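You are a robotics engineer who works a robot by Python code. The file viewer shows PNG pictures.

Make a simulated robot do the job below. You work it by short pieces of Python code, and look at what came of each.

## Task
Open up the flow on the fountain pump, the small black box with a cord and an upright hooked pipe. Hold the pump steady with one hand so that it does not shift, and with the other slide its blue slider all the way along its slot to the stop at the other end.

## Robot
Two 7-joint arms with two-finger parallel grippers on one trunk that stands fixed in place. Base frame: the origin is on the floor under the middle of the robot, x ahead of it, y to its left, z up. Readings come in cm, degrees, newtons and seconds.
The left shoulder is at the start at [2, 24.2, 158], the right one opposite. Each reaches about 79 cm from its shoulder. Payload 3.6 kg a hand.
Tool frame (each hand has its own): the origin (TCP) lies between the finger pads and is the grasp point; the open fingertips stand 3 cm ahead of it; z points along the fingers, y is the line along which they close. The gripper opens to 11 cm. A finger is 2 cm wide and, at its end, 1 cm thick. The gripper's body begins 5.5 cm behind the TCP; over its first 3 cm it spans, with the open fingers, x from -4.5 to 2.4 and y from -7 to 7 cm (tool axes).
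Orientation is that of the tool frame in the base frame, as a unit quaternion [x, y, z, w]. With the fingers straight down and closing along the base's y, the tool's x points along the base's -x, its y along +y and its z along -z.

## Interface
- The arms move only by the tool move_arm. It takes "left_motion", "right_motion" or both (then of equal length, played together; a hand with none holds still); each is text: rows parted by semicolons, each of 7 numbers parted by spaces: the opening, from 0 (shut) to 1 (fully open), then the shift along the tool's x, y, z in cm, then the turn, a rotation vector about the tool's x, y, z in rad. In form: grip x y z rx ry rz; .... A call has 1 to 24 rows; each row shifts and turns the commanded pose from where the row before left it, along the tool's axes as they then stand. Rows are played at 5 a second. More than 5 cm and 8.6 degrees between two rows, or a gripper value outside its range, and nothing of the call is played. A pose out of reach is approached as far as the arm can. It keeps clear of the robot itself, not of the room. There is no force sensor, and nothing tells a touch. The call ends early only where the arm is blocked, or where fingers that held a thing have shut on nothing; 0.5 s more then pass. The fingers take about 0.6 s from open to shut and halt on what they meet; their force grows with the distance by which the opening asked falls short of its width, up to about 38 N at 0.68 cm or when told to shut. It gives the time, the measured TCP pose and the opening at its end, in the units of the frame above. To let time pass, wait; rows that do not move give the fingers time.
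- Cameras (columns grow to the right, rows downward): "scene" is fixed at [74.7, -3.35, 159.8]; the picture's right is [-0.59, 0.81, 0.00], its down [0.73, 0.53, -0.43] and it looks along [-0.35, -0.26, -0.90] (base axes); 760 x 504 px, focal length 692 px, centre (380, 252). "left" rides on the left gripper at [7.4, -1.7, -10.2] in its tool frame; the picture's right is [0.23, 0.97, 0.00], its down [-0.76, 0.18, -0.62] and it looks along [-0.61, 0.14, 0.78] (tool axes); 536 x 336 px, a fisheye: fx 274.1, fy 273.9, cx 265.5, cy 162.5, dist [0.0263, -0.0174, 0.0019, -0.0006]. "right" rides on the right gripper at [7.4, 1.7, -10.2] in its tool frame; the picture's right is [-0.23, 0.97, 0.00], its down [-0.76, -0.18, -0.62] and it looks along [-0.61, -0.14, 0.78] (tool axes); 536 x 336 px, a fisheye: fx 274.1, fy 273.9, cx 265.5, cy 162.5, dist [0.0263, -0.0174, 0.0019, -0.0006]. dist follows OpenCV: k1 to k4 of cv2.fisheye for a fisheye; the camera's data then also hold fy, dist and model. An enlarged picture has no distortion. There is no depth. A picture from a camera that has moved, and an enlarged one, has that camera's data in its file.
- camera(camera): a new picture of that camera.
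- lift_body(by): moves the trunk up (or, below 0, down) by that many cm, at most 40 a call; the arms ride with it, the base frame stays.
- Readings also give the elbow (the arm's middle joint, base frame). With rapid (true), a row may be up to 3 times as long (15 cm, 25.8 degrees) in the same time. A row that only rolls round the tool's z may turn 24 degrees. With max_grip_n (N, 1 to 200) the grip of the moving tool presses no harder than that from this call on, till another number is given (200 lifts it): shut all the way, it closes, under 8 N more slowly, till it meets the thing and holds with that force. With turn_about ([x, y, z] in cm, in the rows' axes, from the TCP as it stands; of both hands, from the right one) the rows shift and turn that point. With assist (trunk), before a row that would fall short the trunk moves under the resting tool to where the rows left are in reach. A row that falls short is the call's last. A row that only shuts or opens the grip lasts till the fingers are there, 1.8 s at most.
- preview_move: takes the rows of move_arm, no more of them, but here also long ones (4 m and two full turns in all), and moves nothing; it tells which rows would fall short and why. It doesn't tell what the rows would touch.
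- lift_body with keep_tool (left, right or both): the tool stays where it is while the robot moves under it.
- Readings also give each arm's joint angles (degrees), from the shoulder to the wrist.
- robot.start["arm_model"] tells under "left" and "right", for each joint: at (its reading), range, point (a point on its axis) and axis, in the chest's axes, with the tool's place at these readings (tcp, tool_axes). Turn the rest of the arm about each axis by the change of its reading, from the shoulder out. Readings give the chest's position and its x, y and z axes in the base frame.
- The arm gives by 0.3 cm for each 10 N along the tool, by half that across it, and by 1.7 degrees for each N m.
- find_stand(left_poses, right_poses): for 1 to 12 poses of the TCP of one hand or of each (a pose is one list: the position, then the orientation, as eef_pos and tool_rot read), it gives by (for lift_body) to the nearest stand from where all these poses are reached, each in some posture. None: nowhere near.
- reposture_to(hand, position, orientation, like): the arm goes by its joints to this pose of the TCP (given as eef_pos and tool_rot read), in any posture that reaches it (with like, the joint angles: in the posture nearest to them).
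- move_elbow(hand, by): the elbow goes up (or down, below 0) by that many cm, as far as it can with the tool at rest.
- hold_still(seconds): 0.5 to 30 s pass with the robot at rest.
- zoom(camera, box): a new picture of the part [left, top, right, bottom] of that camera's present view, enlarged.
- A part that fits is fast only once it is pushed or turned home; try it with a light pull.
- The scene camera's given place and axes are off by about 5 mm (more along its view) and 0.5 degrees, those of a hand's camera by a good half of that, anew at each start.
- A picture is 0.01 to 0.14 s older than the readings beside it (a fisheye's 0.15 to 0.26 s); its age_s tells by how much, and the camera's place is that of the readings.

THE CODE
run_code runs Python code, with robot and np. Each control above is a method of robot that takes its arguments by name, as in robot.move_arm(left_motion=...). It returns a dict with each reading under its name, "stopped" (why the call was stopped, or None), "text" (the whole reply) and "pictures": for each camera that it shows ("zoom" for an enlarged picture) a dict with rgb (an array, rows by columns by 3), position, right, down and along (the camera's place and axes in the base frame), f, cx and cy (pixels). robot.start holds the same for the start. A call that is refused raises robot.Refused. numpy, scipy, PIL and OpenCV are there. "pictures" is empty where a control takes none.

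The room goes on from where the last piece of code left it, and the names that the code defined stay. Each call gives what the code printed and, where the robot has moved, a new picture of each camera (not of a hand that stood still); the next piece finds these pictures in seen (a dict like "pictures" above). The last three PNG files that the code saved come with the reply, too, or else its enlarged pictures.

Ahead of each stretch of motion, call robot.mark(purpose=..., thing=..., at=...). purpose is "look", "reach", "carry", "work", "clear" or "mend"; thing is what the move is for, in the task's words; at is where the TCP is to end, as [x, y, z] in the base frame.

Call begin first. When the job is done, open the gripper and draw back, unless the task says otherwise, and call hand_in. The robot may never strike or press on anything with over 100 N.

Request:
begin()

```text
The code runs in /workdir/runs/start0.
clock: 0.0
left_eef_pos: [34.11, 6.75, 104.79]
left_tool_rot: [0.0, 1.0, 0.001, 0.0]
left_grip_width: 11.0
left_joint angles: [8.2, -4.3, -28.3, 79.0, 34.1, -106.9, 62.6]
left_elbow: [9.17, 20.42, 127.43]
right_eef_pos: [31.75, -26.27, 103.55]
right_tool_rot: [-0.001, 1.0, -0.001, -0.001]
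right_grip_width: 11.0
right_joint angles: [17.1, 40.8, -55.7, 91.2, 63.0, -83.4, 66.6]
right_elbow: [11.03, -42.61, 134.29]
trunk travel left (down, up): [-69.3, 7.0]
chest position: [0.14, -0.05, 157.96]
chest axes: [[1.0, 0.0, -0.0016], [0.0, 1.0, 0.0001], [0.0016, -0.0001, 1.0]]
at 0 s; pictures: scene, right, left
```

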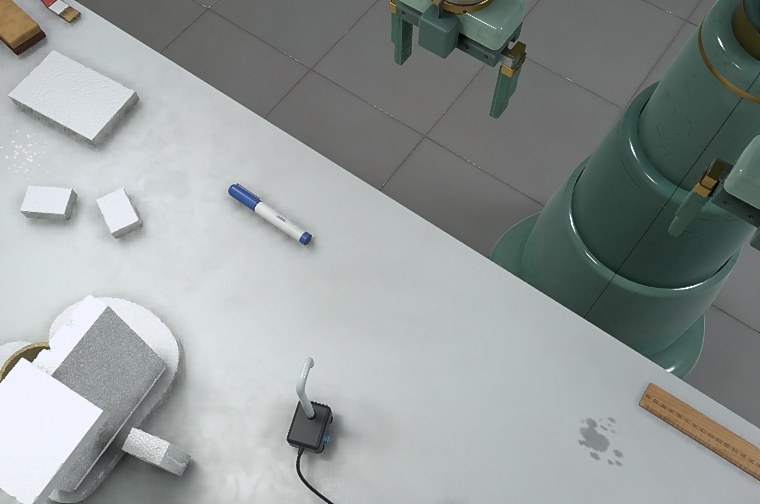

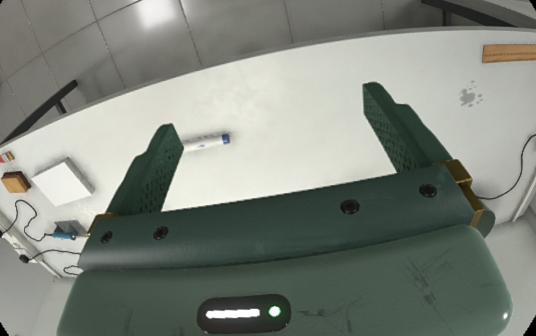

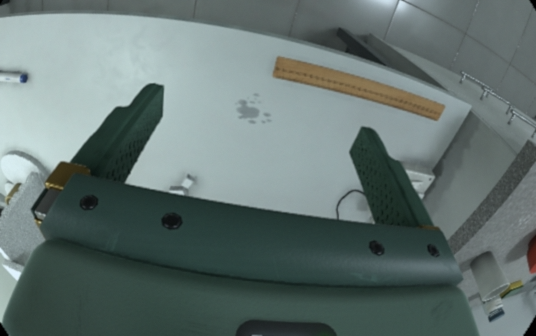

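```python
r=robot.zoom(camera="scene", box=[255,345,375,465])
print(r['text'])
z=r['pictures']['zoom']
print({k:v for k,v in z.items() if k!='rgb'}, z['rgb'].shape)
print(robot.start.keys())
for k,p in robot.start['pictures'].items(): print(k,{a:b for a,b in p.items() if a!='rgb'})
print(robot.start['arm_model'])
r2=robot.zoom(camera="scene", box=[275,390,350,465])
```

```text
4.20 times; it has an f, cx and cy of its own
{'position': array([ 74.7 ,  -3.35, 159.8 ]), 'right': array([-0.5922,  0.8058,  0.    ]), 'down': array([ 0.7264,  0.5338, -0.4328]), 'along': array([-0.3488, -0.2563, -0.9015]), 'f': 2907.9, 'cx': 653.0, 'cy': -390.6, 'age_s': 0.032} (504, 760, 3)
dict_keys(['stopped', 'text', 'clock', 'left_eef_pos', 'left_tool_rot', 'left_grip_width', 'left_joint angles', 'left_elbow', 'right_eef_pos', 'right_tool_rot', 'right_grip_width', 'right_joint angles', 'right_elbow', 'trunk travel left (down, up)', 'chest position', 'chest axes', 'pictures', 'arm_model'])
scene {'position': array([ 74.7 ,  -3.35, 159.8 ]), 'right': array([-0.5922,  0.8058,  0.    ]), 'down': array([ 0.7264,  0.5338, -0.4328]), 'along': array([-0.3488, -0.2563, -0.9015]), 'f': 692.4, 'cx': 380.0, 'cy': 252.0, 'age_s': 0.032}
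right {'position': array([ 24.45, -24.59, 113.75]), 'right': array([ 0.2257,  0.9742, -0.0026]), 'down': array([ 0.7627, -0.1751,  0.6225]), 'along': array([ 0.6061, -0.1425, -0.7826]), 'f': 274.1, 'cx': 265.5, 'cy': 162.5, 'fy': 273.9, 'dist': array([ 0.0263, -0.0174,  0.0019, -0.0006]), 'model': 'fisheye', 'age_s': 0.181}
left {'position': array([ 26.96,   5.17, 115.07]), 'right': array([-2.279e-01,  9.737e-01,  5.000e-04]), 'down': array([0.7618, 0.178 , 0.6229]), 'along': array([ 0.6064,  0.1424, -0.7824]), 'f': 274.1, 'cx': 265.5, 'cy': 162.5, 'fy': 273.9, 'dist': array([ 0.0263, -0.0174,  0.0019, -0.0006]), 'model': 'fisheye', 'age_s': 0.249}
{'left': {'at': [8.17, -4.26, -28.33, 79.02, 34.13, -106.89, 62.62], 'range': [[-66.0, 170.0], [-23.0, 147.0], [-147.0, 147.0], [2.0, 144.0], [-164.0, 164.0], [-164.0, 164.0], [-172.0, 172.0]], 'point': [[1.96, 17.39, 0.02], [1.96, 24.19, 0.02], [3.29, 23.5, -9.22], [8.91, 20.49, -30.31], [16.93, 16.13, -33.51], [34.11, 6.75, -34.11], [34.12, 6.75, -39.61]], 'axis': [[0.0, -1.0, 0.0001], [0.9898, 0.0, 0.1424], [-0.142, 0.0744, 0.9871], [-0.479, -0.8778, -0.0028], [-0.8774, 0.4787, 0.0308], [-0.7697, -0.3981, 0.499], [-0.0017, 0.0003, 1.0]], 'slides': [False, False, False, False, False, False, False], 'tcp': [34.14, 6.75, -53.11], 'tool_axes': [[-1.0, 0.0001, -0.0017], [0.0001, 1.0, -0.0003], [0.0017, -0.0003, -1.0]]}, 'right': {'at': [17.1, 40.82, -55.67, 91.15, 63.04, -83.39, 66.62], 'range': [[-66.0, 170.0], [-23.0, 147.0], [-147.0, 147.0], [2.0, 144.0], [-164.0, 164.0], [-164.0, 164.0], [-172.0, 172.0]], 'point': [[1.96, -17.35, 0.03], [1.96, -24.15, 0.03], [4.04, -30.27, -6.74], [10.94, -42.72, -23.56], [18.02, -38.71, -28.78], [31.59, -26.22, -35.35], [31.61, -26.23, -40.85]], 'axis': [[0.0, -1.0, 0.0001], [-0.9557, 0.0,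 -0.2942], [0.2227, -0.6537, -0.7232], [0.6808, -0.4267, 0.5953], [0.6932, 0.638, -0.3355], [0.7966, -0.3432, -0.4976], [0.0027, -0.0013, -1.0]], 'slides': [False, False, False, False, False, False, False], 'tcp': [31.65, -26.24, -54.35], 'tool_axes': [[-1.0, -0.0014, -0.0027], [-0.0014, 1.0, -0.0013], [0.0027, -0.0013, -1.0]]}}
at 0 s; pictures: 002_zoom.png, 003_zoom.png
```

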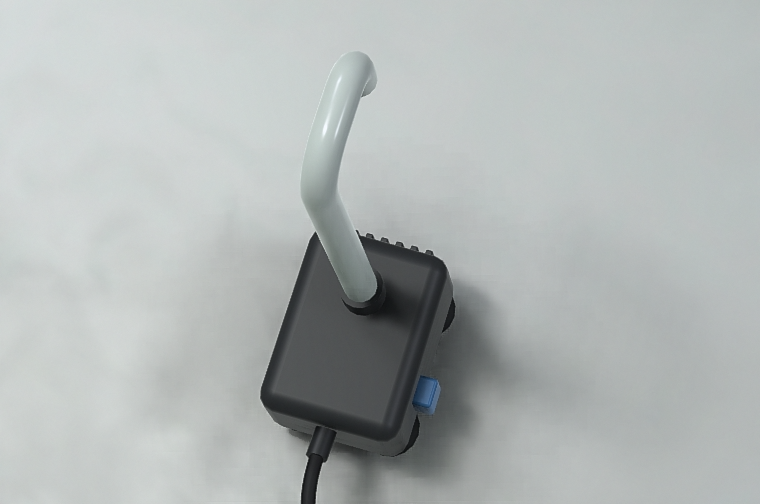

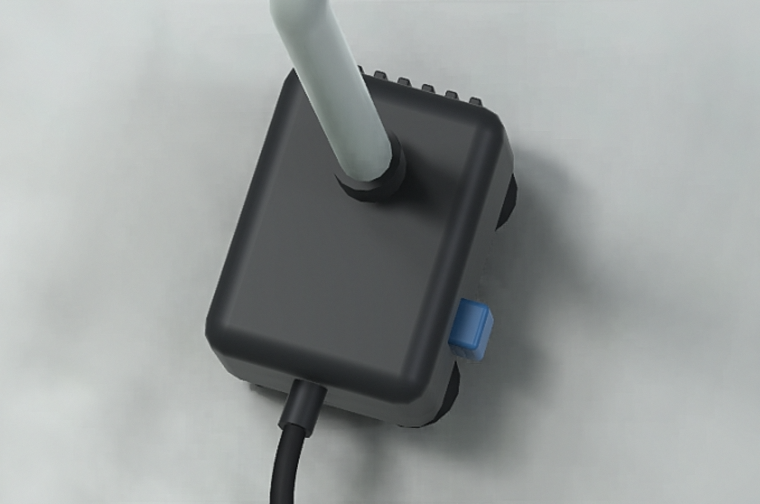

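```python
import cv2
from PIL import Image
from scipy.spatial.transform import Rotation as Rot
def ray(p,u,v):
    if p.get('model')=='fisheye':
        K=np.array([[p['f'],0,p['cx']],[0,p['fy'],p['cy']],[0,0,1.]])
        x,y=cv2.fisheye.undistortPoints(np.array([[[u,v]]],float),K,np.array(p['dist'],float))[0,0]
    else:
        x=(u-p['cx'])/p['f']; y=(v-p['cy'])/p.get('fy',p['f'])
    d=x*p['right']+y*p['down']+p['along']
    return np.array(p['position'],float), d/np.linalg.norm(d)
def atz(p,u,v,z):
    o,d=ray(p,u,v); return o+d*(z-o[2])/d[2]
def tri(*obs):
    A=np.zeros((3,3));b=np.zeros(3);rs=[ray(*o) for o in obs]
    for o,d in rs:
        M=np.eye(3)-np.outer(d,d);A+=M;b+=M@o
    X=np.linalg.solve(A,b)
    return X,[round(float(np.linalg.norm(np.cross(X-o,d))),2) for o,d in rs]
def proj(p,X):
    d=np.array(X,float)-p['position']; c=np.array([d@p['right'],d@p['down'],d@p['along']])
    if p.get('model')=='fisheye':
        r=np.hypot(c[0],c[1]); th=np.arctan2(r,c[2]); k=p['dist']
        td=th*(1+k[0]*th**2+k[1]*th**4+k[2]*th**6+k[3]*th**8)
        return np.array([p['cx']+p['f']*td*c[0]/r,p['cy']+p['fy']*td*c[1]/r])
    return np.array([p['cx']+p['f']*c[0]/c[2],p['cy']+p['f']*c[1]/c[2]])
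P=robot.start['pictures']
Z1=z; Z2=r2['pictures']['zoom']
zl=robot.zoom(camera="left", box=[140,150,230,210])['pictures']['zoom']
zl2=robot.zoom(camera="left", box=[215,40,365,140])['pictures']['zoom']
zs=robot.zoom(camera="scene", box=[560,360,740,480])['pictures']['zoom']
```

```text
at 0 s; pictures: 004_zoom.png, 005_zoom.png, 006_zoom.png
```

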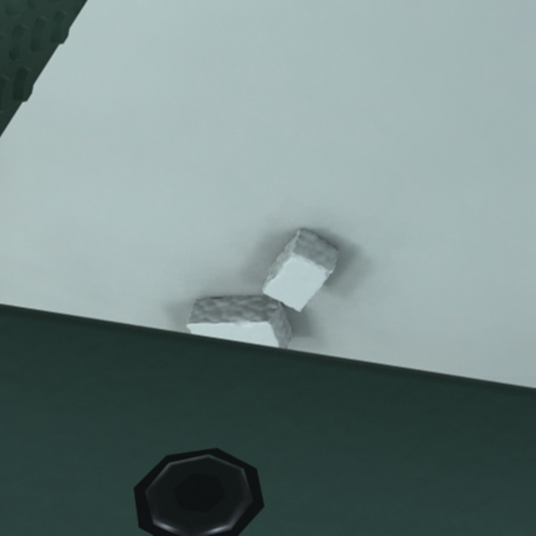

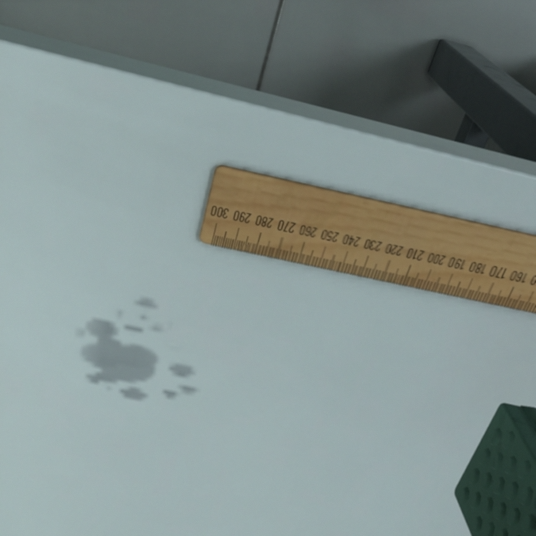

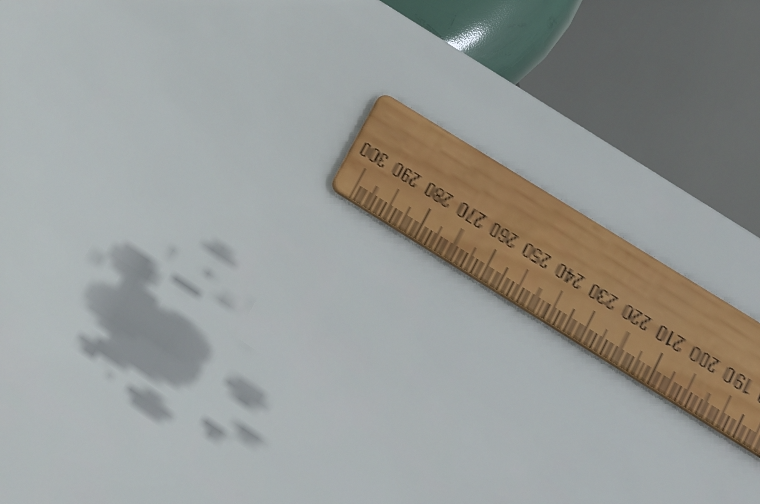

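```python
for a,b in [((146,302),(218,252)),((182,370),(245,392)),((133,394),(149,402)),((134,328),(187,286)),((170,394),(214,430)),((217,166),(381,95))]:
    print(tri((zl2,*a),(zs,*b)))
print(tri((P['right'],228,139),(P['scene'],308,239),(P['left'],26,78)))
for h in [74,76,78,80,82]:
    print(h,[atz(Z2,*q,h).round(1) for q in [(207,335),(415,402),(505,113),(295,62)]], atz(Z2,474,327,h).round(1))
```

```text
(array([44.15398733,  8.09254669, 76.85543454]), [0.3, 0.3])
(array([47.17318466, 10.5215603 , 76.86605719]), [0.31, 0.31])
(array([48.99141341,  8.48558837, 76.91631127]), [0.33, 0.33])
(array([45.53262111,  7.82358704, 76.89584059]), [0.32, 0.32])
(array([48.59522583, 10.28143474, 76.88131037]), [0.34, 0.34])
(array([37.48053393,  9.69132916, 77.188002  ]), [0.31, 0.31])
(array([ 46.90174423, -35.90902692,  76.96737694]), [0.2, 0.14, 0.19])
74 [array([ 68.6, -21.9,  74. ]), array([ 67.3, -18.1,  74. ]), array([ 62.3, -20. ,  74. ]), array([ 63.8, -23.7,  74. ])] [ 65.7 -18.1  74. ]
76 [array([ 68.8, -21.4,  76. ]), array([ 67.5, -17.8,  76. ]), array([ 62.6, -19.6,  76. ]), array([ 64.1, -23.3,  76. ])] [ 65.9 -17.7  76. ]
78 [array([ 68.9, -21. ,  78. ]), array([ 67.7, -17.4,  78. ]), array([ 62.9, -19.2,  78. ]), array([ 64.3, -22.8,  78. ])] [ 66.1 -17.4  78. ]
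80 [array([ 69.1, -20.6,  80. ]), array([ 67.9, -17.1,  80. ]), array([ 63.1, -18.8,  80. ]), array([ 64.6, -22.3,  80. ])] [ 66.3 -17.   80. ]
82 [array([ 69.2, -20.1,  82. ]), array([ 68. , -16.7,  82. ]), array([ 63.4, -18.5,  82. ]), array([ 64.9, -21.8,  82. ])] [ 66.5 -16.7  82. ]
at 0 s; pictures: none, as the robot has not moved
```

```python
Z3=robot.zoom(camera="scene", box=[280,395,345,460])['pictures']['zoom']
def save(p,name,gam=1.0,scale=1,crop=None):
    a=p['rgb'] if isinstance(p,dict) else p
    a=(255*(a/255.)**gam).astype(np.uint8)
    im=Image.fromarray(a)
    if crop: im=im.crop(crop)
    if scale!=1: im=im.resize((int(im.width*scale),int(im.height*scale)),Image.BICUBIC)
    im.save(name)
save(Z3,'a.png',0.55,2,(150,0,600,504))
def R_from(zdir,ydir):
    zz=np.array(zdir,float);zz/=np.linalg.norm(zz)
    y=np.array(ydir,float);y-=zz*(y@zz);y/=np.linalg.norm(y)
    return np.column_stack([np.cross(y,zz),y,zz])
def q(Rm): return Rot.from_matrix(Rm).as_quat()
yaw=np.radians(20); a=np.array([np.cos(yaw),np.sin(yaw),0]); n=np.array([-np.sin(yaw),np.cos(yaw),0]); up=np.array([0,0,1.])
C=np.array([66.2,-19.5,79])
for t in [0,20,30,45,60,75]:
  for s in [1,-1]:
    tt=np.radians(t)
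    Rr=R_from(n*np.sin(tt)-up*np.cos(tt),s*a); pr=C-1.0*n-2*Rr[:,2]
    Rl=R_from(-n*np.sin(tt)-up*np.cos(tt),s*a); pl=C+2.6*n-3*Rl[:,2]+a
    o1=robot.find_stand(right_poses=[list(map(float,list(pr)+list(q(Rr))))])
    o2=robot.find_stand(left_poses=[list(map(float,list(pl)+list(q(Rl))))])
    print(t,s,'R',o1['text'],'| L',o2['text'])
```

```text
0 1 R by: -60.0 | L by: None
0 -1 R by: -60.0 | L by: None
20 1 R by: -60.0 | L by: None
20 -1 R by: -60.0 | L by: None
30 1 R by: -60.0 | L by: -60.0
30 -1 R by: -60.0 | L by: -60.0
45 1 R by: -60.0 | L by: -60.0
45 -1 R by: -60.0 | L by: -60.0
60 1 R by: None | L by: -60.0
60 -1 R by: None | L by: -60.0
75 1 R by: None | L by: -60.0
75 -1 R by: None | L by: -60.0
at 0 s; pictures: scene, a.png
```

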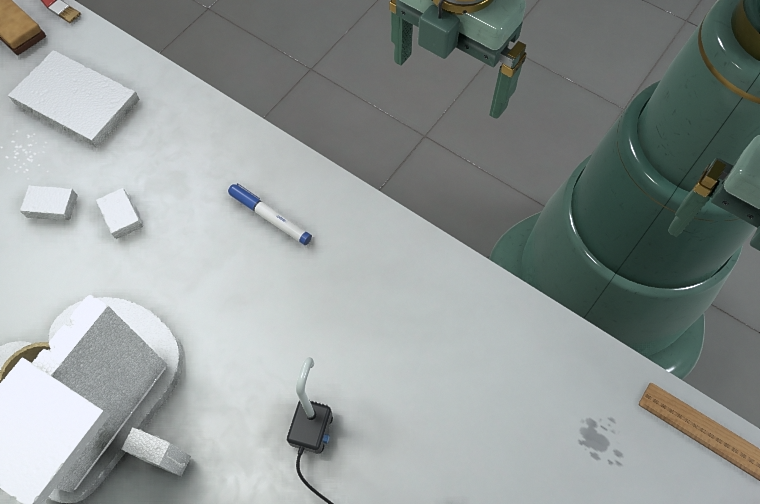

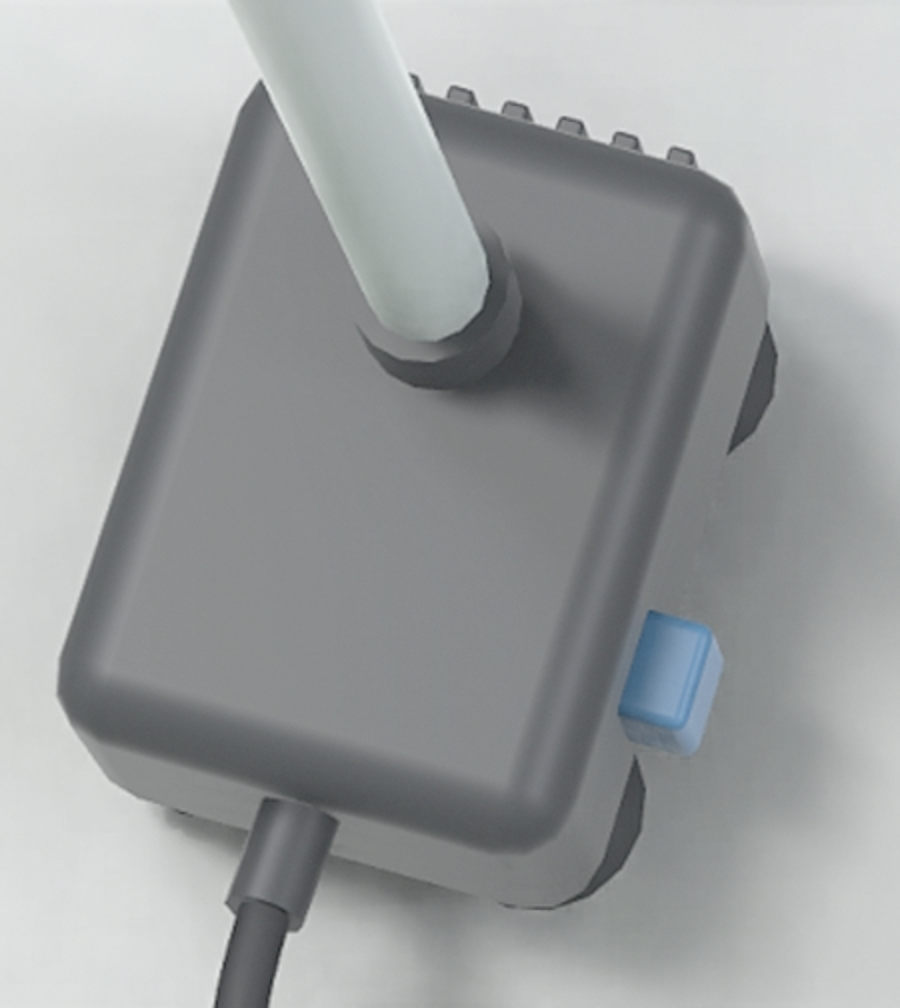

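```python
import time
def L(p,Rm): return list(map(float,list(p)+list(q(Rm))))
Rf=R_from([1,0,0],[0,1,0])
t0=time.time()
o=robot.find_stand(right_poses=[L([60,-24,120],Rf)]); print(o, time.time()-t0)
for zz in [150,130,110,100,90,80,70]:
    out=[]
    for x in [70,74,78,80,82,86,90,95,100]:
        o=robot.find_stand(right_poses=[L([x,-24,zz],Rf)])
        out.append((x,o.get('by')))
    print(zz,out)
print(time.time()-t0)
```

```text
{'stopped': None, 'text': 'by: -10.0', 'by': -10.0, 'pictures': {}} 0.12395358085632324
150 [(70, -10.0), (74, -10.0), (78, -10.0), (80, None), (82, None), (86, None), (90, None), (95, None), (100, None)]
130 [(70, -20.0), (74, -40.0), (78, -40.0), (80, -40.0), (82, -40.0), (86, None), (90, None), (95, None), (100, None)]
110 [(70, -40.0), (74, -40.0), (78, -50.0), (80, -60.0), (82, -60.0), (86, -60.0), (90, -60.0), (95, None), (100, None)]
100 [(70, -40.0), (74, -50.0), (78, -50.0), (80, -60.0), (82, -60.0), (86, -60.0), (90, -60.0), (95, None), (100, None)]
90 [(70, -50.0), (74, -50.0), (78, -60.0), (80, -60.0), (82, -60.0), (86, -60.0), (90, -60.0), (95, None), (100, None)]
80 [(70, -50.0), (74, -60.0), (78, -60.0), (80, -60.0), (82, -60.0), (86, -60.0), (90, None), (95, None), (100, None)]
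70 [(70, -60.0), (74, -60.0), (78, -60.0), (80, -60.0), (82, -60.0), (86, None), (90, None), (95, None), (100, None)]
7.467447519302368
at 0 s; pictures: scene
```

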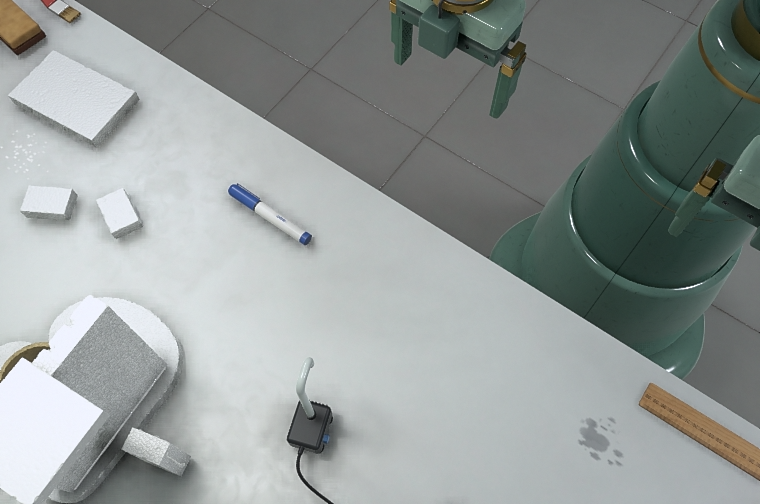

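```python
def by_of(w,zd):
    Rm=R_from(zd,[0,1,0]); o=robot.find_stand(right_poses=[L(np.array(w)+19.0*Rm[:,2],Rm)])
    b=o.get('by'); return -999 if b is None else b
from scipy.optimize import least_squares
pts={}
for lev,c in [(-40,(4,118)),(-50,(8,108)),(-60,(14,100))]:
    pts[lev]=[]
    for ang in [-5,-25,-45]:
        d=np.array([np.cos(np.radians(ang)),0,np.sin(np.radians(ang))]); c0=np.array([c[0],-24.2,c[1]])
        lo,hi=50,66
        for i in range(6):
            m=(lo+hi)/2
            if by_of(c0+m*d,d)>=lev: lo=m
            else: hi=m
        pts[lev].append(c0+lo*d)
    print(lev,np.round(pts[lev],1))
S=P['scene']
print('edge',atz(S,80,0,76.5),atz(S,760,422,76.5))
for nm,uv in dict(blk=(190,457),blk2=(133,428),disc=(183,350),disc2=(130,298),slab=(166,362),top=(103,409),top2=(22,358)).items():
    print(nm,[atz(S,*uv,h).round(1) for h in (77,82,90,100)])
zf=robot.zoom(camera="left", box=[0,130,100,280])['pictures']['zoom']
zf2=robot.zoom(camera="scene", box=[0,270,340,504])['pictures']['zoom']
zf3=robot.zoom(camera="scene", box=[370,0,550,125])['pictures']['zoom']
```

```text
-40 [[ 56.1 -24.2 113.4]
 [ 51.1 -24.2  96. ]
 [ 40.2 -24.2  81.8]]
-50 [[ 59.8 -24.2 103.5]
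 [ 54.9 -24.2  86.1]
 [ 44.2 -24.2  71.8]]
-60 [[ 73.  -24.2  94.8]
 [ 68.4 -24.2  74.6]
 [ 56.8 -24.2  57.2]]
edge [ 34.77452457 -92.88969689  76.5       ] [33.74600412 22.85235876 76.5       ]
blk [array([ 77., -29.,  77.]), array([ 76.9, -27.5,  82. ]), array([ 76.7, -25. ,  90. ]), array([ 76.4, -21.9, 100. ])]
blk2 [array([ 78.6, -36.8,  77. ]), array([ 78.3, -34.7,  82. ]), array([ 78. , -31.5,  90. ]), array([ 77.5, -27.5, 100. ])]
disc [array([ 68. , -38.6,  77. ]), array([ 68.4, -36.5,  82. ]), array([ 69.1, -33.1,  90. ]), array([ 69.9, -28.8, 100. ])]
disc2 [array([ 67. , -48.9,  77. ]), array([ 67.4, -46.2,  82. ]), array([ 68.2, -41.8,  90. ]), array([ 69.1, -36.2, 100. ])]
slab [array([ 70.4, -39.2,  77. ]), array([ 70.7, -37.1,  82. ]), array([ 71.1, -33.6,  90. ]), array([ 71.6, -29.3, 100. ])]
top [array([ 79.1, -41.3,  77. ]), array([ 78.8, -39. ,  82. ]), array([ 78.4, -35.3,  90. ]), array([ 77.9, -30.7, 100. ])]
top2 [array([ 80.6, -53.9,  77. ]), array([ 80.2, -50.9,  82. ]), array([ 79.6, -46. ,  90. ]), array([ 78.9, -39.9, 100. ])]
at 0 s; pictures: scene, 152_zoom.png, 153_zoom.png, 154_zoom.png
```

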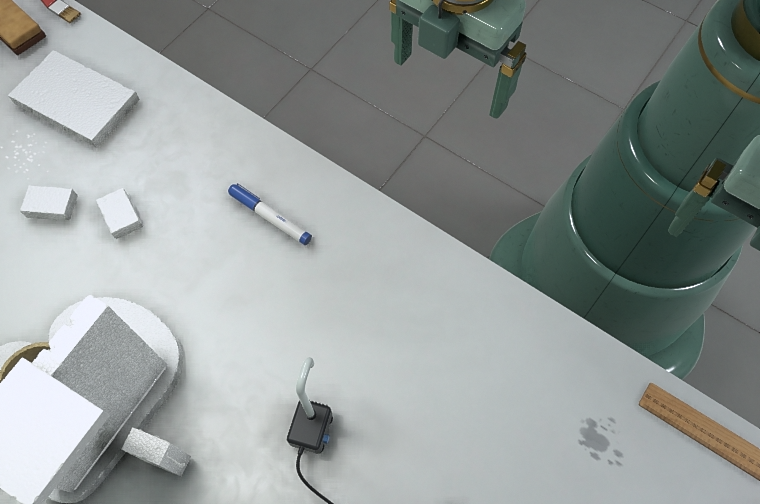

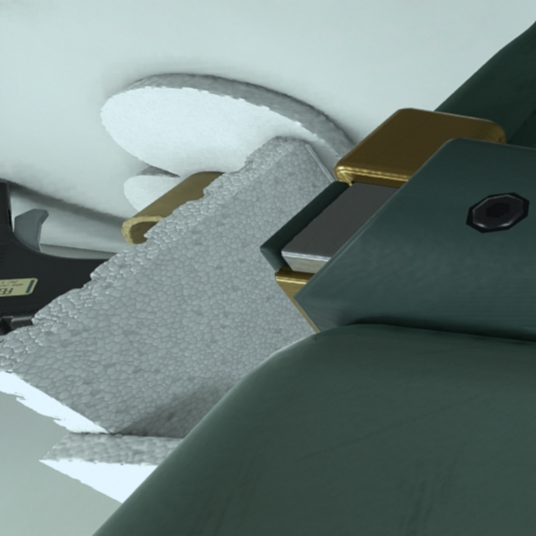

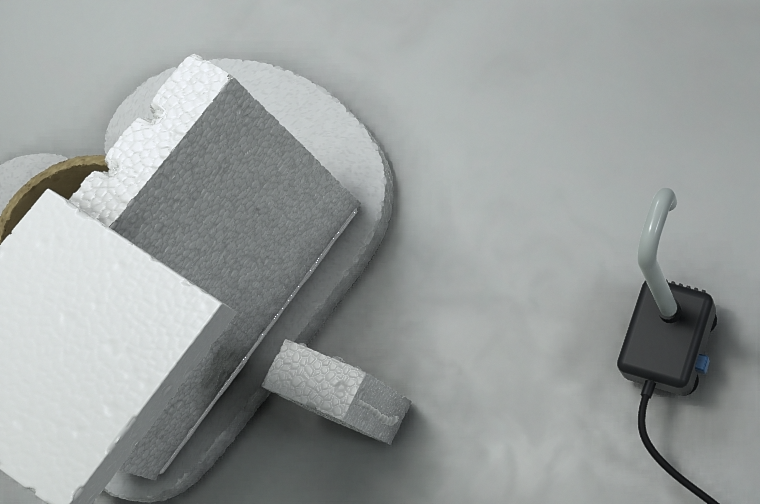

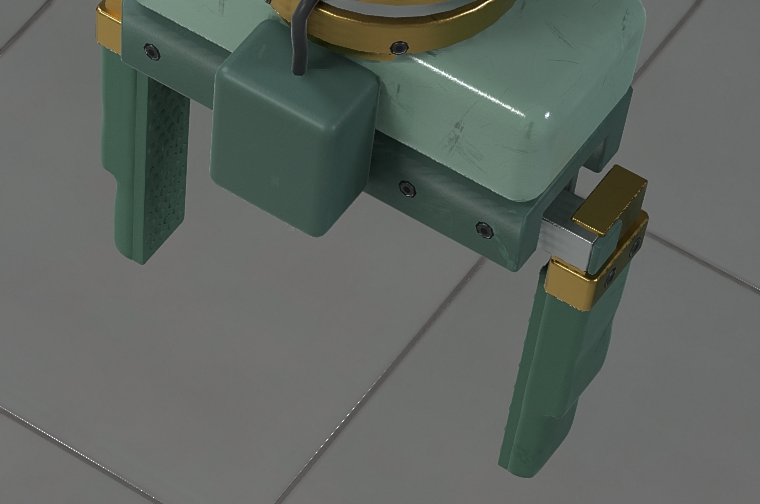

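```python
def onvert(p,u,v,xy):
    o,d=ray(p,u,v); t=((np.array(xy[:2])-o[:2])@d[:2])/(d[:2]@d[:2]); X=o+t*d; return X.round(2), np.linalg.norm(X[:2]-xy[:2]).round(2)
b=atz(zf2,361,205,78.5); print('slab bottom',b, onvert(zf2,232,75,b), atz(zf2,160,475,78.5))
print('tri slab', tri((zf2,361,205),(zf,308,142)), tri((zf2,232,75),(zf,108,432)))
print('roof',tri((zf2,50,188),(zf,40,460)))
for h in (95,98,101): print(h,atz(zf2,222,303,h),atz(zf2,50,188,h))
b=atz(zf2,411,403,76.6); print('blk',b,onvert(zf2,365,373,b), atz(zf2,287,339,82), atz(zf2,392,445,76.6))
# pump
b=atz(Z1,366,295,81); print('pipe base',b,onvert(Z1,320,190,b))
for lev in pts:
    pp=np.array(pts[lev])[:,[0,2]]
    f=least_squares(lambda c:np.linalg.norm(pp-c[:2],axis=1)-c[2],[5,110,55]); print(lev,f.x)
```

```text
slab bottom [ 70.65680952 -38.15643232  78.5       ] (array([ 70.75, -38.17,  98.7 ]), np.float64(0.09)) [ 87.3129474  -36.48605359  78.5       ]
tri slab (array([ 70.5859933 , -38.35577588,  78.30158339]), [0.12, 0.12]) (array([ 71.87243972, -35.05013331, 100.71397136]), [1.95, 1.95])
roof (array([ 78.76049841, -40.26197226,  99.64139381]), [0.2, 0.2])
95 [ 78.23475924 -32.89603842  95.        ] [ 79.1798174  -42.89937235  95.        ]
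98 [ 78.07111298 -31.52816627  98.        ] [ 78.97241845 -41.06838289  98.        ]
101 [ 77.90746672 -30.16029412 101.        ] [ 78.76501949 -39.23739342 101.        ]
blk [ 76.98190136 -29.07218964  76.6       ] (array([ 77.02, -29.07,  85.61]), np.float64(0.04)) [ 78.26319399 -34.76287516  82.        ] [ 79.19145946 -28.39054837  76.6       ]
pipe base [ 65.3490324 -19.8376265  81.       ] (array([ 65.42, -19.88,  92.34]), np.float64(0.08))
-40 [  8.08998146 117.59222195  48.14006768]
-50 [ 10.27280086 108.10557165  49.74597337]
-60 [15.11450216 97.52901936 57.97261627]
at 0 s; pictures: none, as the robot has not moved
```

```python
robot.mark(purpose="reach", thing="fountain pump", at=[67.2,-22.2,81.0])
st=robot.lift_body(by=-25, keep_tool="both")
print(st['text'])
```

```text
clock: 0.6
left_eef_pos: [34.13, 6.72, 104.8]
left_tool_rot: [0.0, 1.0, 0.001, 0.0]
left_grip_width: 11.0
left_joint angles: [8.1, -4.4, -28.1, 79.7, 34.4, -107.9, 62.9]
left_elbow: [8.82, 20.47, 127.35]
left hand out of reach, approached as far as the arm can: row 1
right_eef_pos: [31.77, -26.29, 103.54]
right_tool_rot: [-0.001, 1.0, 0.0, -0.001]
right_grip_width: 11.0
right_joint angles: [17.1, 41.1, -55.4, 91.9, 63.4, -84.0, 67.0]
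right_elbow: [10.88, -42.62, 134.04]
trunk travel left (down, up): [-68.7, 7.6]
chest position: [0.19, -0.08, 157.63]
chest axes: [[1.0, 0.0, -0.0017], [0.0, 1.0, 0.0002], [0.0017, -0.0002, 1.0]]
at 1 s; pictures: scene
```

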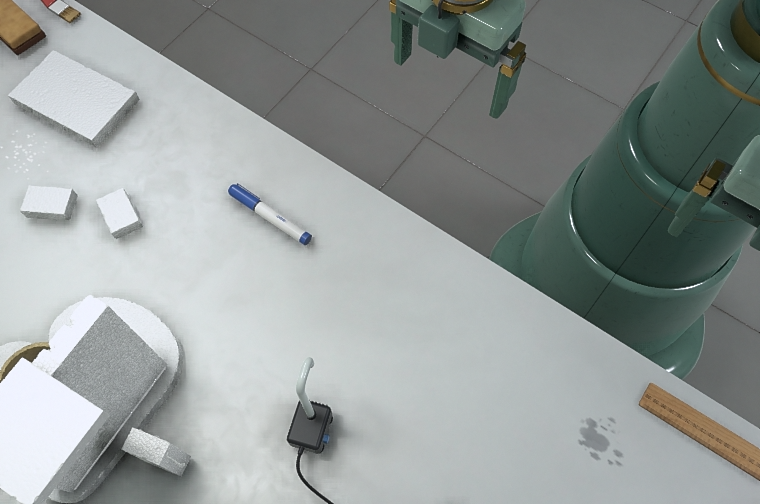

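```python
for m in ["1 0 0 -3 0 0 0","1 0 0 -10 0 0 0","1 0 0 -25 0 0 0","1 -10 0 -10 0 0 0","1 -10 0 0 0 0 0","1 -15 0 -25 0 0 0"]:
    print(m,'L:',robot.preview_move(left_motion=m)['text'])
    print(m,'R:',robot.preview_move(right_motion=m)['text'])
print(robot.preview_move(left_motion="1 0 0 -10 0 0 0"))
```

```text
1 0 0 -3 0 0 0 L: every row is in reach
1 0 0 -3 0 0 0 R: every row is in reach
1 0 0 -10 0 0 0 L: every row is in reach
1 0 0 -10 0 0 0 R: every row is in reach
1 0 0 -25 0 0 0 L: every row is in reach
1 0 0 -25 0 0 0 R: every row is in reach
1 -10 0 -10 0 0 0 L: every row is in reach
1 -10 0 -10 0 0 0 R: every row is in reach
1 -10 0 0 0 0 0 L: every row is in reach
1 -10 0 0 0 0 0 R: every row is in reach
1 -15 0 -25 0 0 0 L: every row is in reach
1 -15 0 -25 0 0 0 R: every row is in reach
{'stopped': None, 'text': 'every row is in reach', 'every row is in reach': '', 'pictures': {}}
at 1 s; pictures: scene
```

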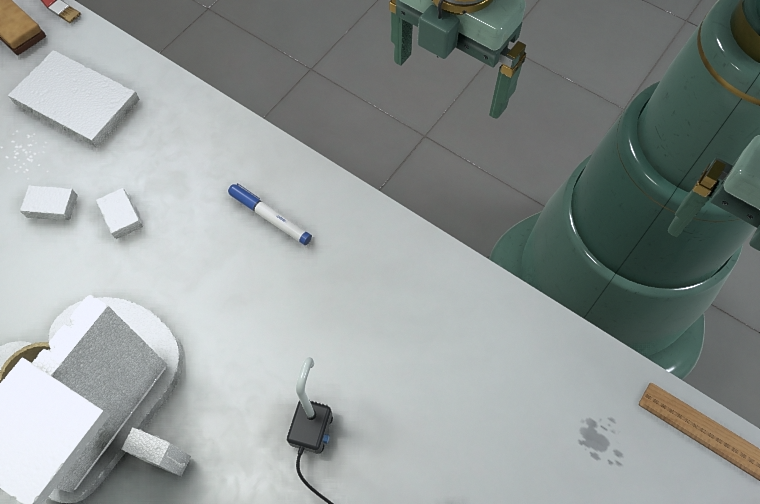

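```python
from scipy.spatial.transform import Slerp
AM=robot.start['arm_model']
def fk(hand,qd,cp,ca):
    m=AM[hand]; Rm=np.eye(3); t=np.zeros(3); P_=[]
    for i in range(7):
        p=np.array(m['point'][i]); ax=np.array(m['axis'][i]); ax=ax/np.linalg.norm(ax)
        P_.append(Rm@p+t)
        Ri=Rot.from_rotvec(ax*np.radians(qd[i]-m['at'][i])).as_matrix()
        t=t+Rm@(p-Ri@p); Rm=Rm@Ri
    A=np.array(ca).T
    return A@(Rm@np.array(m['tcp'])+t)+cp, A@Rm@np.array(m['tool_axes']).T, [A@p+cp for p in P_]
def ik(hand,p,Rm,cp,ca,q0,w=0.002):
    rg=np.array(AM[hand]['range'])
    def f(x):
        pp,RR,_=fk(hand,x,cp,ca)
        return np.r_[pp-p,30*Rot.from_matrix(RR@Rm.T).as_rotvec(),w*(x-q0)]
    s=least_squares(f,np.clip(q0,rg[:,0]+.1,rg[:,1]-.1),bounds=(rg[:,0],rg[:,1]))
    return s.x,np.linalg.norm(s.fun[:6])
def pose(st,h): return np.array(st[h+'_eef_pos'],float), Rot.from_quat(st[h+'_tool_rot']).as_matrix()
def seg(p0,R0,p1,R1,N,g0=1,g1=1,ease=False):
    rv=Rot.from_matrix(R0.T@R1).as_rotvec(); out=[]
    for i in range(1,N+1):
        s=i/N
        if ease: s=0.5*s+0.5*(3*s*s-2*s**3)
        out.append((p0+(p1-p0)*s,R0@Rot.from_rotvec(rv*s).as_matrix(),g0+(g1-g0)*s))
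    return out
def rows(p0,R0,path):
    out=[]
    for p,Rm,g in path:
        d=R0.T@(p-p0); rv=Rot.from_matrix(R0.T@Rm).as_rotvec()
        out.append("%.4f %.4f %.4f %.4f %.5f %.5f %.5f"%(g,*d,*rv)); p0,R0=p,Rm
    return "; ".join(out)
def RR_(t): t=np.radians(t); return R_from(n*np.sin(t)-up*np.cos(t),-a)
def RL_(t,s): t=np.radians(t); return R_from(-n*np.sin(t)-up*np.cos(t),s*a)
print(RR_(30).round(2),RL_(45,1).round(2))
for hand,p1,R1 in [('right',np.array([67.2,-22.2,81.5]),RR_(30)),('left',np.array([65.6,-15,81]),RL_(45,1)),('left',np.array([65.6,-15,81]),RL_(50,-1))]:
    p0,R0=pose(st,hand); qq=np.array(st[hand+'_joint angles'])
    print(hand)
    for i,(p,Rm,g) in enumerate(seg(p0,R0,p1,R1,10)):
        s=(i+1)/10; b=np.radians(18*s)
        cp=np.array([13.5*s,0,158-61*s]); ca=Rot.from_rotvec([0,b,0]).as_matrix().T
        qq,e=ik(hand,p,Rm,cp,ca,qq); J=fk(hand,qq,cp,ca)[2]
        print(qq.round(0),round(e,2),J[3].round(0),J[5].round(0))
```

```text
[[ 0.3  -0.94 -0.17]
 [-0.81 -0.34  0.47]
 [-0.5   0.   -0.87]] [[-0.24  0.94  0.24]
 [ 0.66  0.34 -0.66]
 [-0.71 -0.   -0.71]]
right
[ 22.  43. -54.  96.  69. -86.  56.] 0.0 [ 13. -44. 130.] [ 35. -27. 120.]
[ 27.  46. -53.  99.  75. -88.  46.] 0.0 [ 16. -45. 125.] [ 38. -28. 118.]
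[ 33.  47. -50. 101.  83. -91.  35.] 0.0 [ 18. -45. 120.] [ 41. -28. 116.]
[ 39.  47. -48. 100.  91. -95.  24.] 0.0 [ 21. -45. 115.] [ 45. -29. 113.]
[  46.   46.  -46.   98.   99. -100.   13.] 0.0 [ 24. -45. 110.] [ 49. -30. 111.]
[  53.   44.  -44.   94.  108. -106.    4.] 0.0 [ 28. -44. 105.] [ 53. -30. 108.]
[  62.   41.  -43.   89.  116. -113.   -5.] 0.0 [ 31. -43. 100.] [ 57. -31. 106.]
[  70.   38.  -43.   81.  124. -121.  -13.] 0.0 [ 35. -42.  96.] [ 61. -31. 103.]
[  80.   33.  -44.   71.  133. -130.  -21.] 0.0 [ 39. -40.  92.] [ 66. -31. 101.]
[  90.   28.  -45.   57.  140. -140.  -29.] 0.0 [ 43. -37.  90.] [ 70. -31.  98.]
left
[  11.   -5.  -29.   84.   36. -110.   59.] 0.0 [ 11.  20. 122.] [ 36.   5. 121.]
[  15.   -6.  -30.   88.   39. -112.   55.] 0.0 [ 13.  19. 116.] [ 38.   4. 119.]
[  20.   -8.  -31.   91.   42. -114.   50.] 0.0 [ 16.  18. 110.] [ 40.   3. 116.]
[  25.   -9.  -31.   92.   45. -115.   45.] 0.0 [ 19.  18. 105.] [ 43.   3. 113.]
[  31.  -11.  -31.   92.   48. -115.   40.] 0.0 [ 23.  17. 100.] [ 45.   2. 110.]
[  38.  -13.  -31.   90.   52. -114.   35.] 0.0 [26. 16. 95.] [ 48.   1. 107.]
[  45.  -14.  -30.   87.   55. -112.   28.] 0.0 [30. 15. 91.] [ 51.   0. 104.]
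[  53.  -16.  -28.   83.   58. -110.   21.] 0.0 [33. 14. 87.] [ 54.  -1. 101.]
[  61.  -18.  -27.   77.   61. -106.   13.] 0.0 [37. 13. 84.] [57. -1. 98.]
[  71.  -21.  -24.   69.   64. -102.    3.] 0.0 [40. 12. 81.] [61. -2. 94.]
left
[  12.  -11.  -21.   80.   38. -116.   71.] 0.0 [ 12.  17. 122.] [ 38.   6. 121.]
[  17.  -18.  -13.   80.   41. -123.   80.] 0.0 [ 14.  14. 118.] [ 42.   6. 119.]
[  23.  -23.   -7.   80.   44. -129.   91.] 0.0 [ 17.  12. 113.] [ 45.   5. 116.]
[  29.  -23.   -8.   80.   54. -133.  108.] 0.0 [ 21.  12. 108.] [ 49.   5. 113.]
[  35.  -23.   -8.   79.   61. -133.  122.] 0.0 [ 24.  12. 103.] [ 51.   5. 110.]
[  41.  -23.   -9.   78.   65. -130.  135.] 0.0 [27. 12. 98.] [ 54.   4. 106.]
[  47.  -23.  -11.   77.   66. -124.  146.] 0.0 [30. 11. 93.] [ 56.   3. 103.]
[  53.  -23.  -13.   76.   66. -117.  156.] 0.0 [33. 11. 88.] [ 58.   2. 100.]
[  59.  -23.  -16.   75.   64. -109.  166.] 0.0 [35. 11. 84.] [59.  1. 96.]
[ 66. -23. -17.  69.  61. -97. 172.] 1.57 [38. 11. 80.] [62. -1. 92.]
at 1 s; pictures: none, as the robot has not moved
```

```python
st=robot.move_elbow(hand="left", by=6)
print(st['text'])
if st['left_elbow'][2]>130:
    st=robot.lift_body(by=-26, keep_tool="both")
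    print(st['text'])
```

```text
clock: 2.1
left_eef_pos: [34.14, 6.73, 104.78]
left_tool_rot: [0.0, 1.0, 0.002, 0.001]
left_grip_width: 11.0
left_joint angles: [35.1, 16.8, -76.9, 80.3, 66.1, -91.5, 90.7]
left_elbow: [20.35, 30.46, 132.41]
right_eef_pos: [31.8, -26.26, 103.53]
right_tool_rot: [-0.001, 1.0, 0.0, -0.001]
right_grip_width: 11.0
right_joint angles: [17.1, 41.3, -55.3, 92.4, 63.7, -84.5, 67.3]
right_elbow: [11.13, -42.61, 133.95]
trunk travel left (down, up): [-68.7, 7.6]
chest position: [0.17, -0.08, 157.42]
chest axes: [[1.0, 0.0001, -0.002], [-0.0001, 1.0, 0.0001], [0.002, -0.0001, 1.0]]
clock: 6.5
left_eef_pos: [34.22, 6.69, 104.83]
left_tool_rot: [0.0, 1.0, 0.001, 0.0]
left_grip_width: 11.0
left_joint angles: [66.5, 25.4, -76.6, 118.9, 115.0, -128.2, 134.2]
left_elbow: [30.43, 35.19, 118.8]
right_eef_pos: [31.84, -26.31, 103.7]
right_tool_rot: [-0.001, 1.0, -0.001, 0.0]
right_grip_width: 11.0
right_joint angles: [42.0, 61.2, -51.3, 133.7, 110.3, -122.8, 105.0]
right_elbow: [16.29, -50.5, 119.15]
trunk travel left (down, up): [-42.7, 33.6]
chest position: [2.24, -0.06, 131.49]
chest axes: [[0.9983, 0.0, -0.0578], [0.0, 1.0, 0.0001], [0.0578, -0.0001, 0.9983]]
at 6 s; pictures: scene
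```

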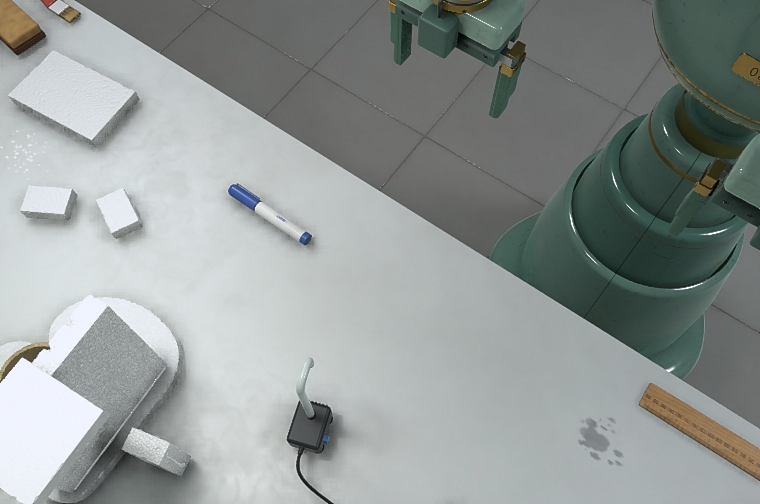

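```python
tgt={'right':(np.array([50,-27,94.]),RR_(30)),'left':(np.array([55,-2,95.]),RL_(45,1))}
M={}
for hand,(p1,R1) in tgt.items():
    p0,R0=pose(st,hand); qq=np.array(st[hand+'_joint angles'])
    path=seg(p0,R0,p1,R1,18,ease=True); M[hand+'_motion']=rows(p0,R0,path)
    for p,Rm,g in path: qq,e=ik(hand,p,Rm,np.array(st['chest position']),st['chest axes'],qq)
    print(hand,qq.round(0),e)
    for s in np.linspace(0.1,1,10):
        b=np.radians(3.3+17*s); cp=np.array([37*np.sin(b),0,131.5-34*s]); ca=Rot.from_rotvec([0,b,0]).as_matrix().T
        qq,e=ik(hand,p1,R1,cp,ca,qq); J=fk(hand,qq,cp,ca)[2]
    print(qq.round(0),round(e,2),J[3].round(0),J[5].round(0))
pv=robot.preview_move(**M); print(pv['text'])
if 'every row is in reach' in pv['text']:
    st=robot.move_arm(**M); print(st['text'])
```

```text
right [  44.   29.  -30.   61.  111. -119.  -59.] 0.00017858984751928394
[ 119.   65.  -77.  104.  164. -116.  -24.] 1.63 [ 30. -51. 100.] [ 53. -35. 110.]
left [ 48.  11. -54.  67.  83. -61. -22.] 0.00022635769908735205
[ 97.  21. -51. 108. 109. -98.  40.] 0.0 [44. 33. 92.] [ 50.  11. 108.]
every row is in reach
clock: 10.5
left_eef_pos: [54.97, -1.99, 95.04]
left_tool_rot: [0.528, 0.757, -0.219, 0.316]
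left_grip_width: 11.0
left_joint angles: [47.3, 10.9, -52.3, 67.1, 82.1, -61.7, -22.0]
left_elbow: [27.08, 27.79, 110.11]
right_eef_pos: [49.86, -26.92, 93.82]
right_tool_rot: [0.791, -0.554, -0.213, -0.147]
right_grip_width: 11.0
right_joint angles: [44.7, 30.2, -31.4, 61.6, 111.4, -118.5, -58.9]
right_elbow: [24.48, -38.46, 112.09]
left joints allow a turn about the tool's z of: [150.0, -200.0]
right joints allow a turn about the tool's z of: [240.0, -120.0]
trunk travel left (down, up): [-42.7, 33.6]
chest position: [2.15, -0.11, 131.38]
chest axes: [[0.9983, 0.0, -0.0584], [0.0, 1.0, 0.0001], [0.0584, -0.0001, 0.9983]]
at 10 s; pictures: scene, right, left
```

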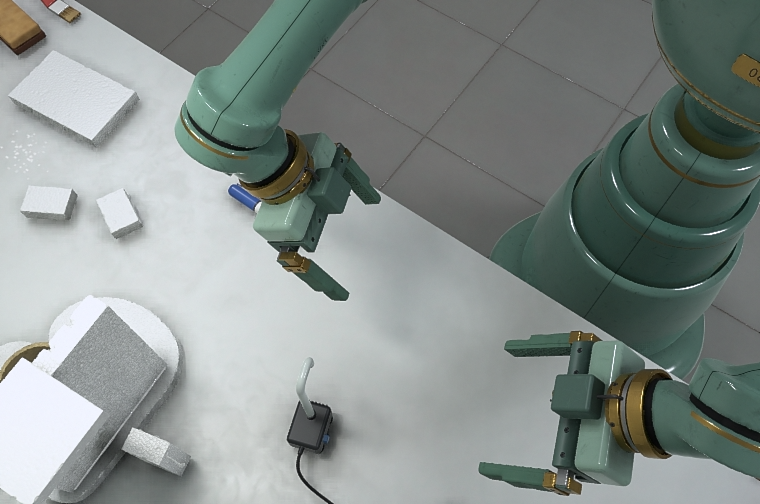

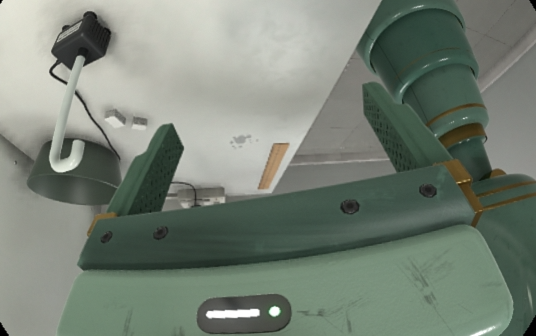

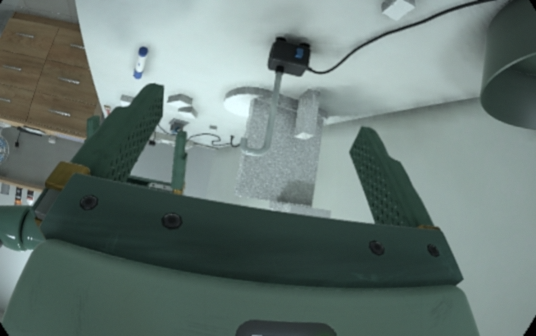

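```python
S1=dict(seen); st1=st
A=robot.zoom(camera="left", box=[258,26,322,90])['pictures']['zoom']
B=robot.zoom(camera="right", box=[42,0,122,80])['pictures']['zoom']
A2=robot.zoom(camera="left", box=[200,25,380,225])['pictures']['zoom']
save(A,'a.png',0.55,2); save(B,'b.png',0.55,2); save(A2,'c.png',1,2)
```

```text
at 10 s; pictures: a.png, b.png, c.png
```

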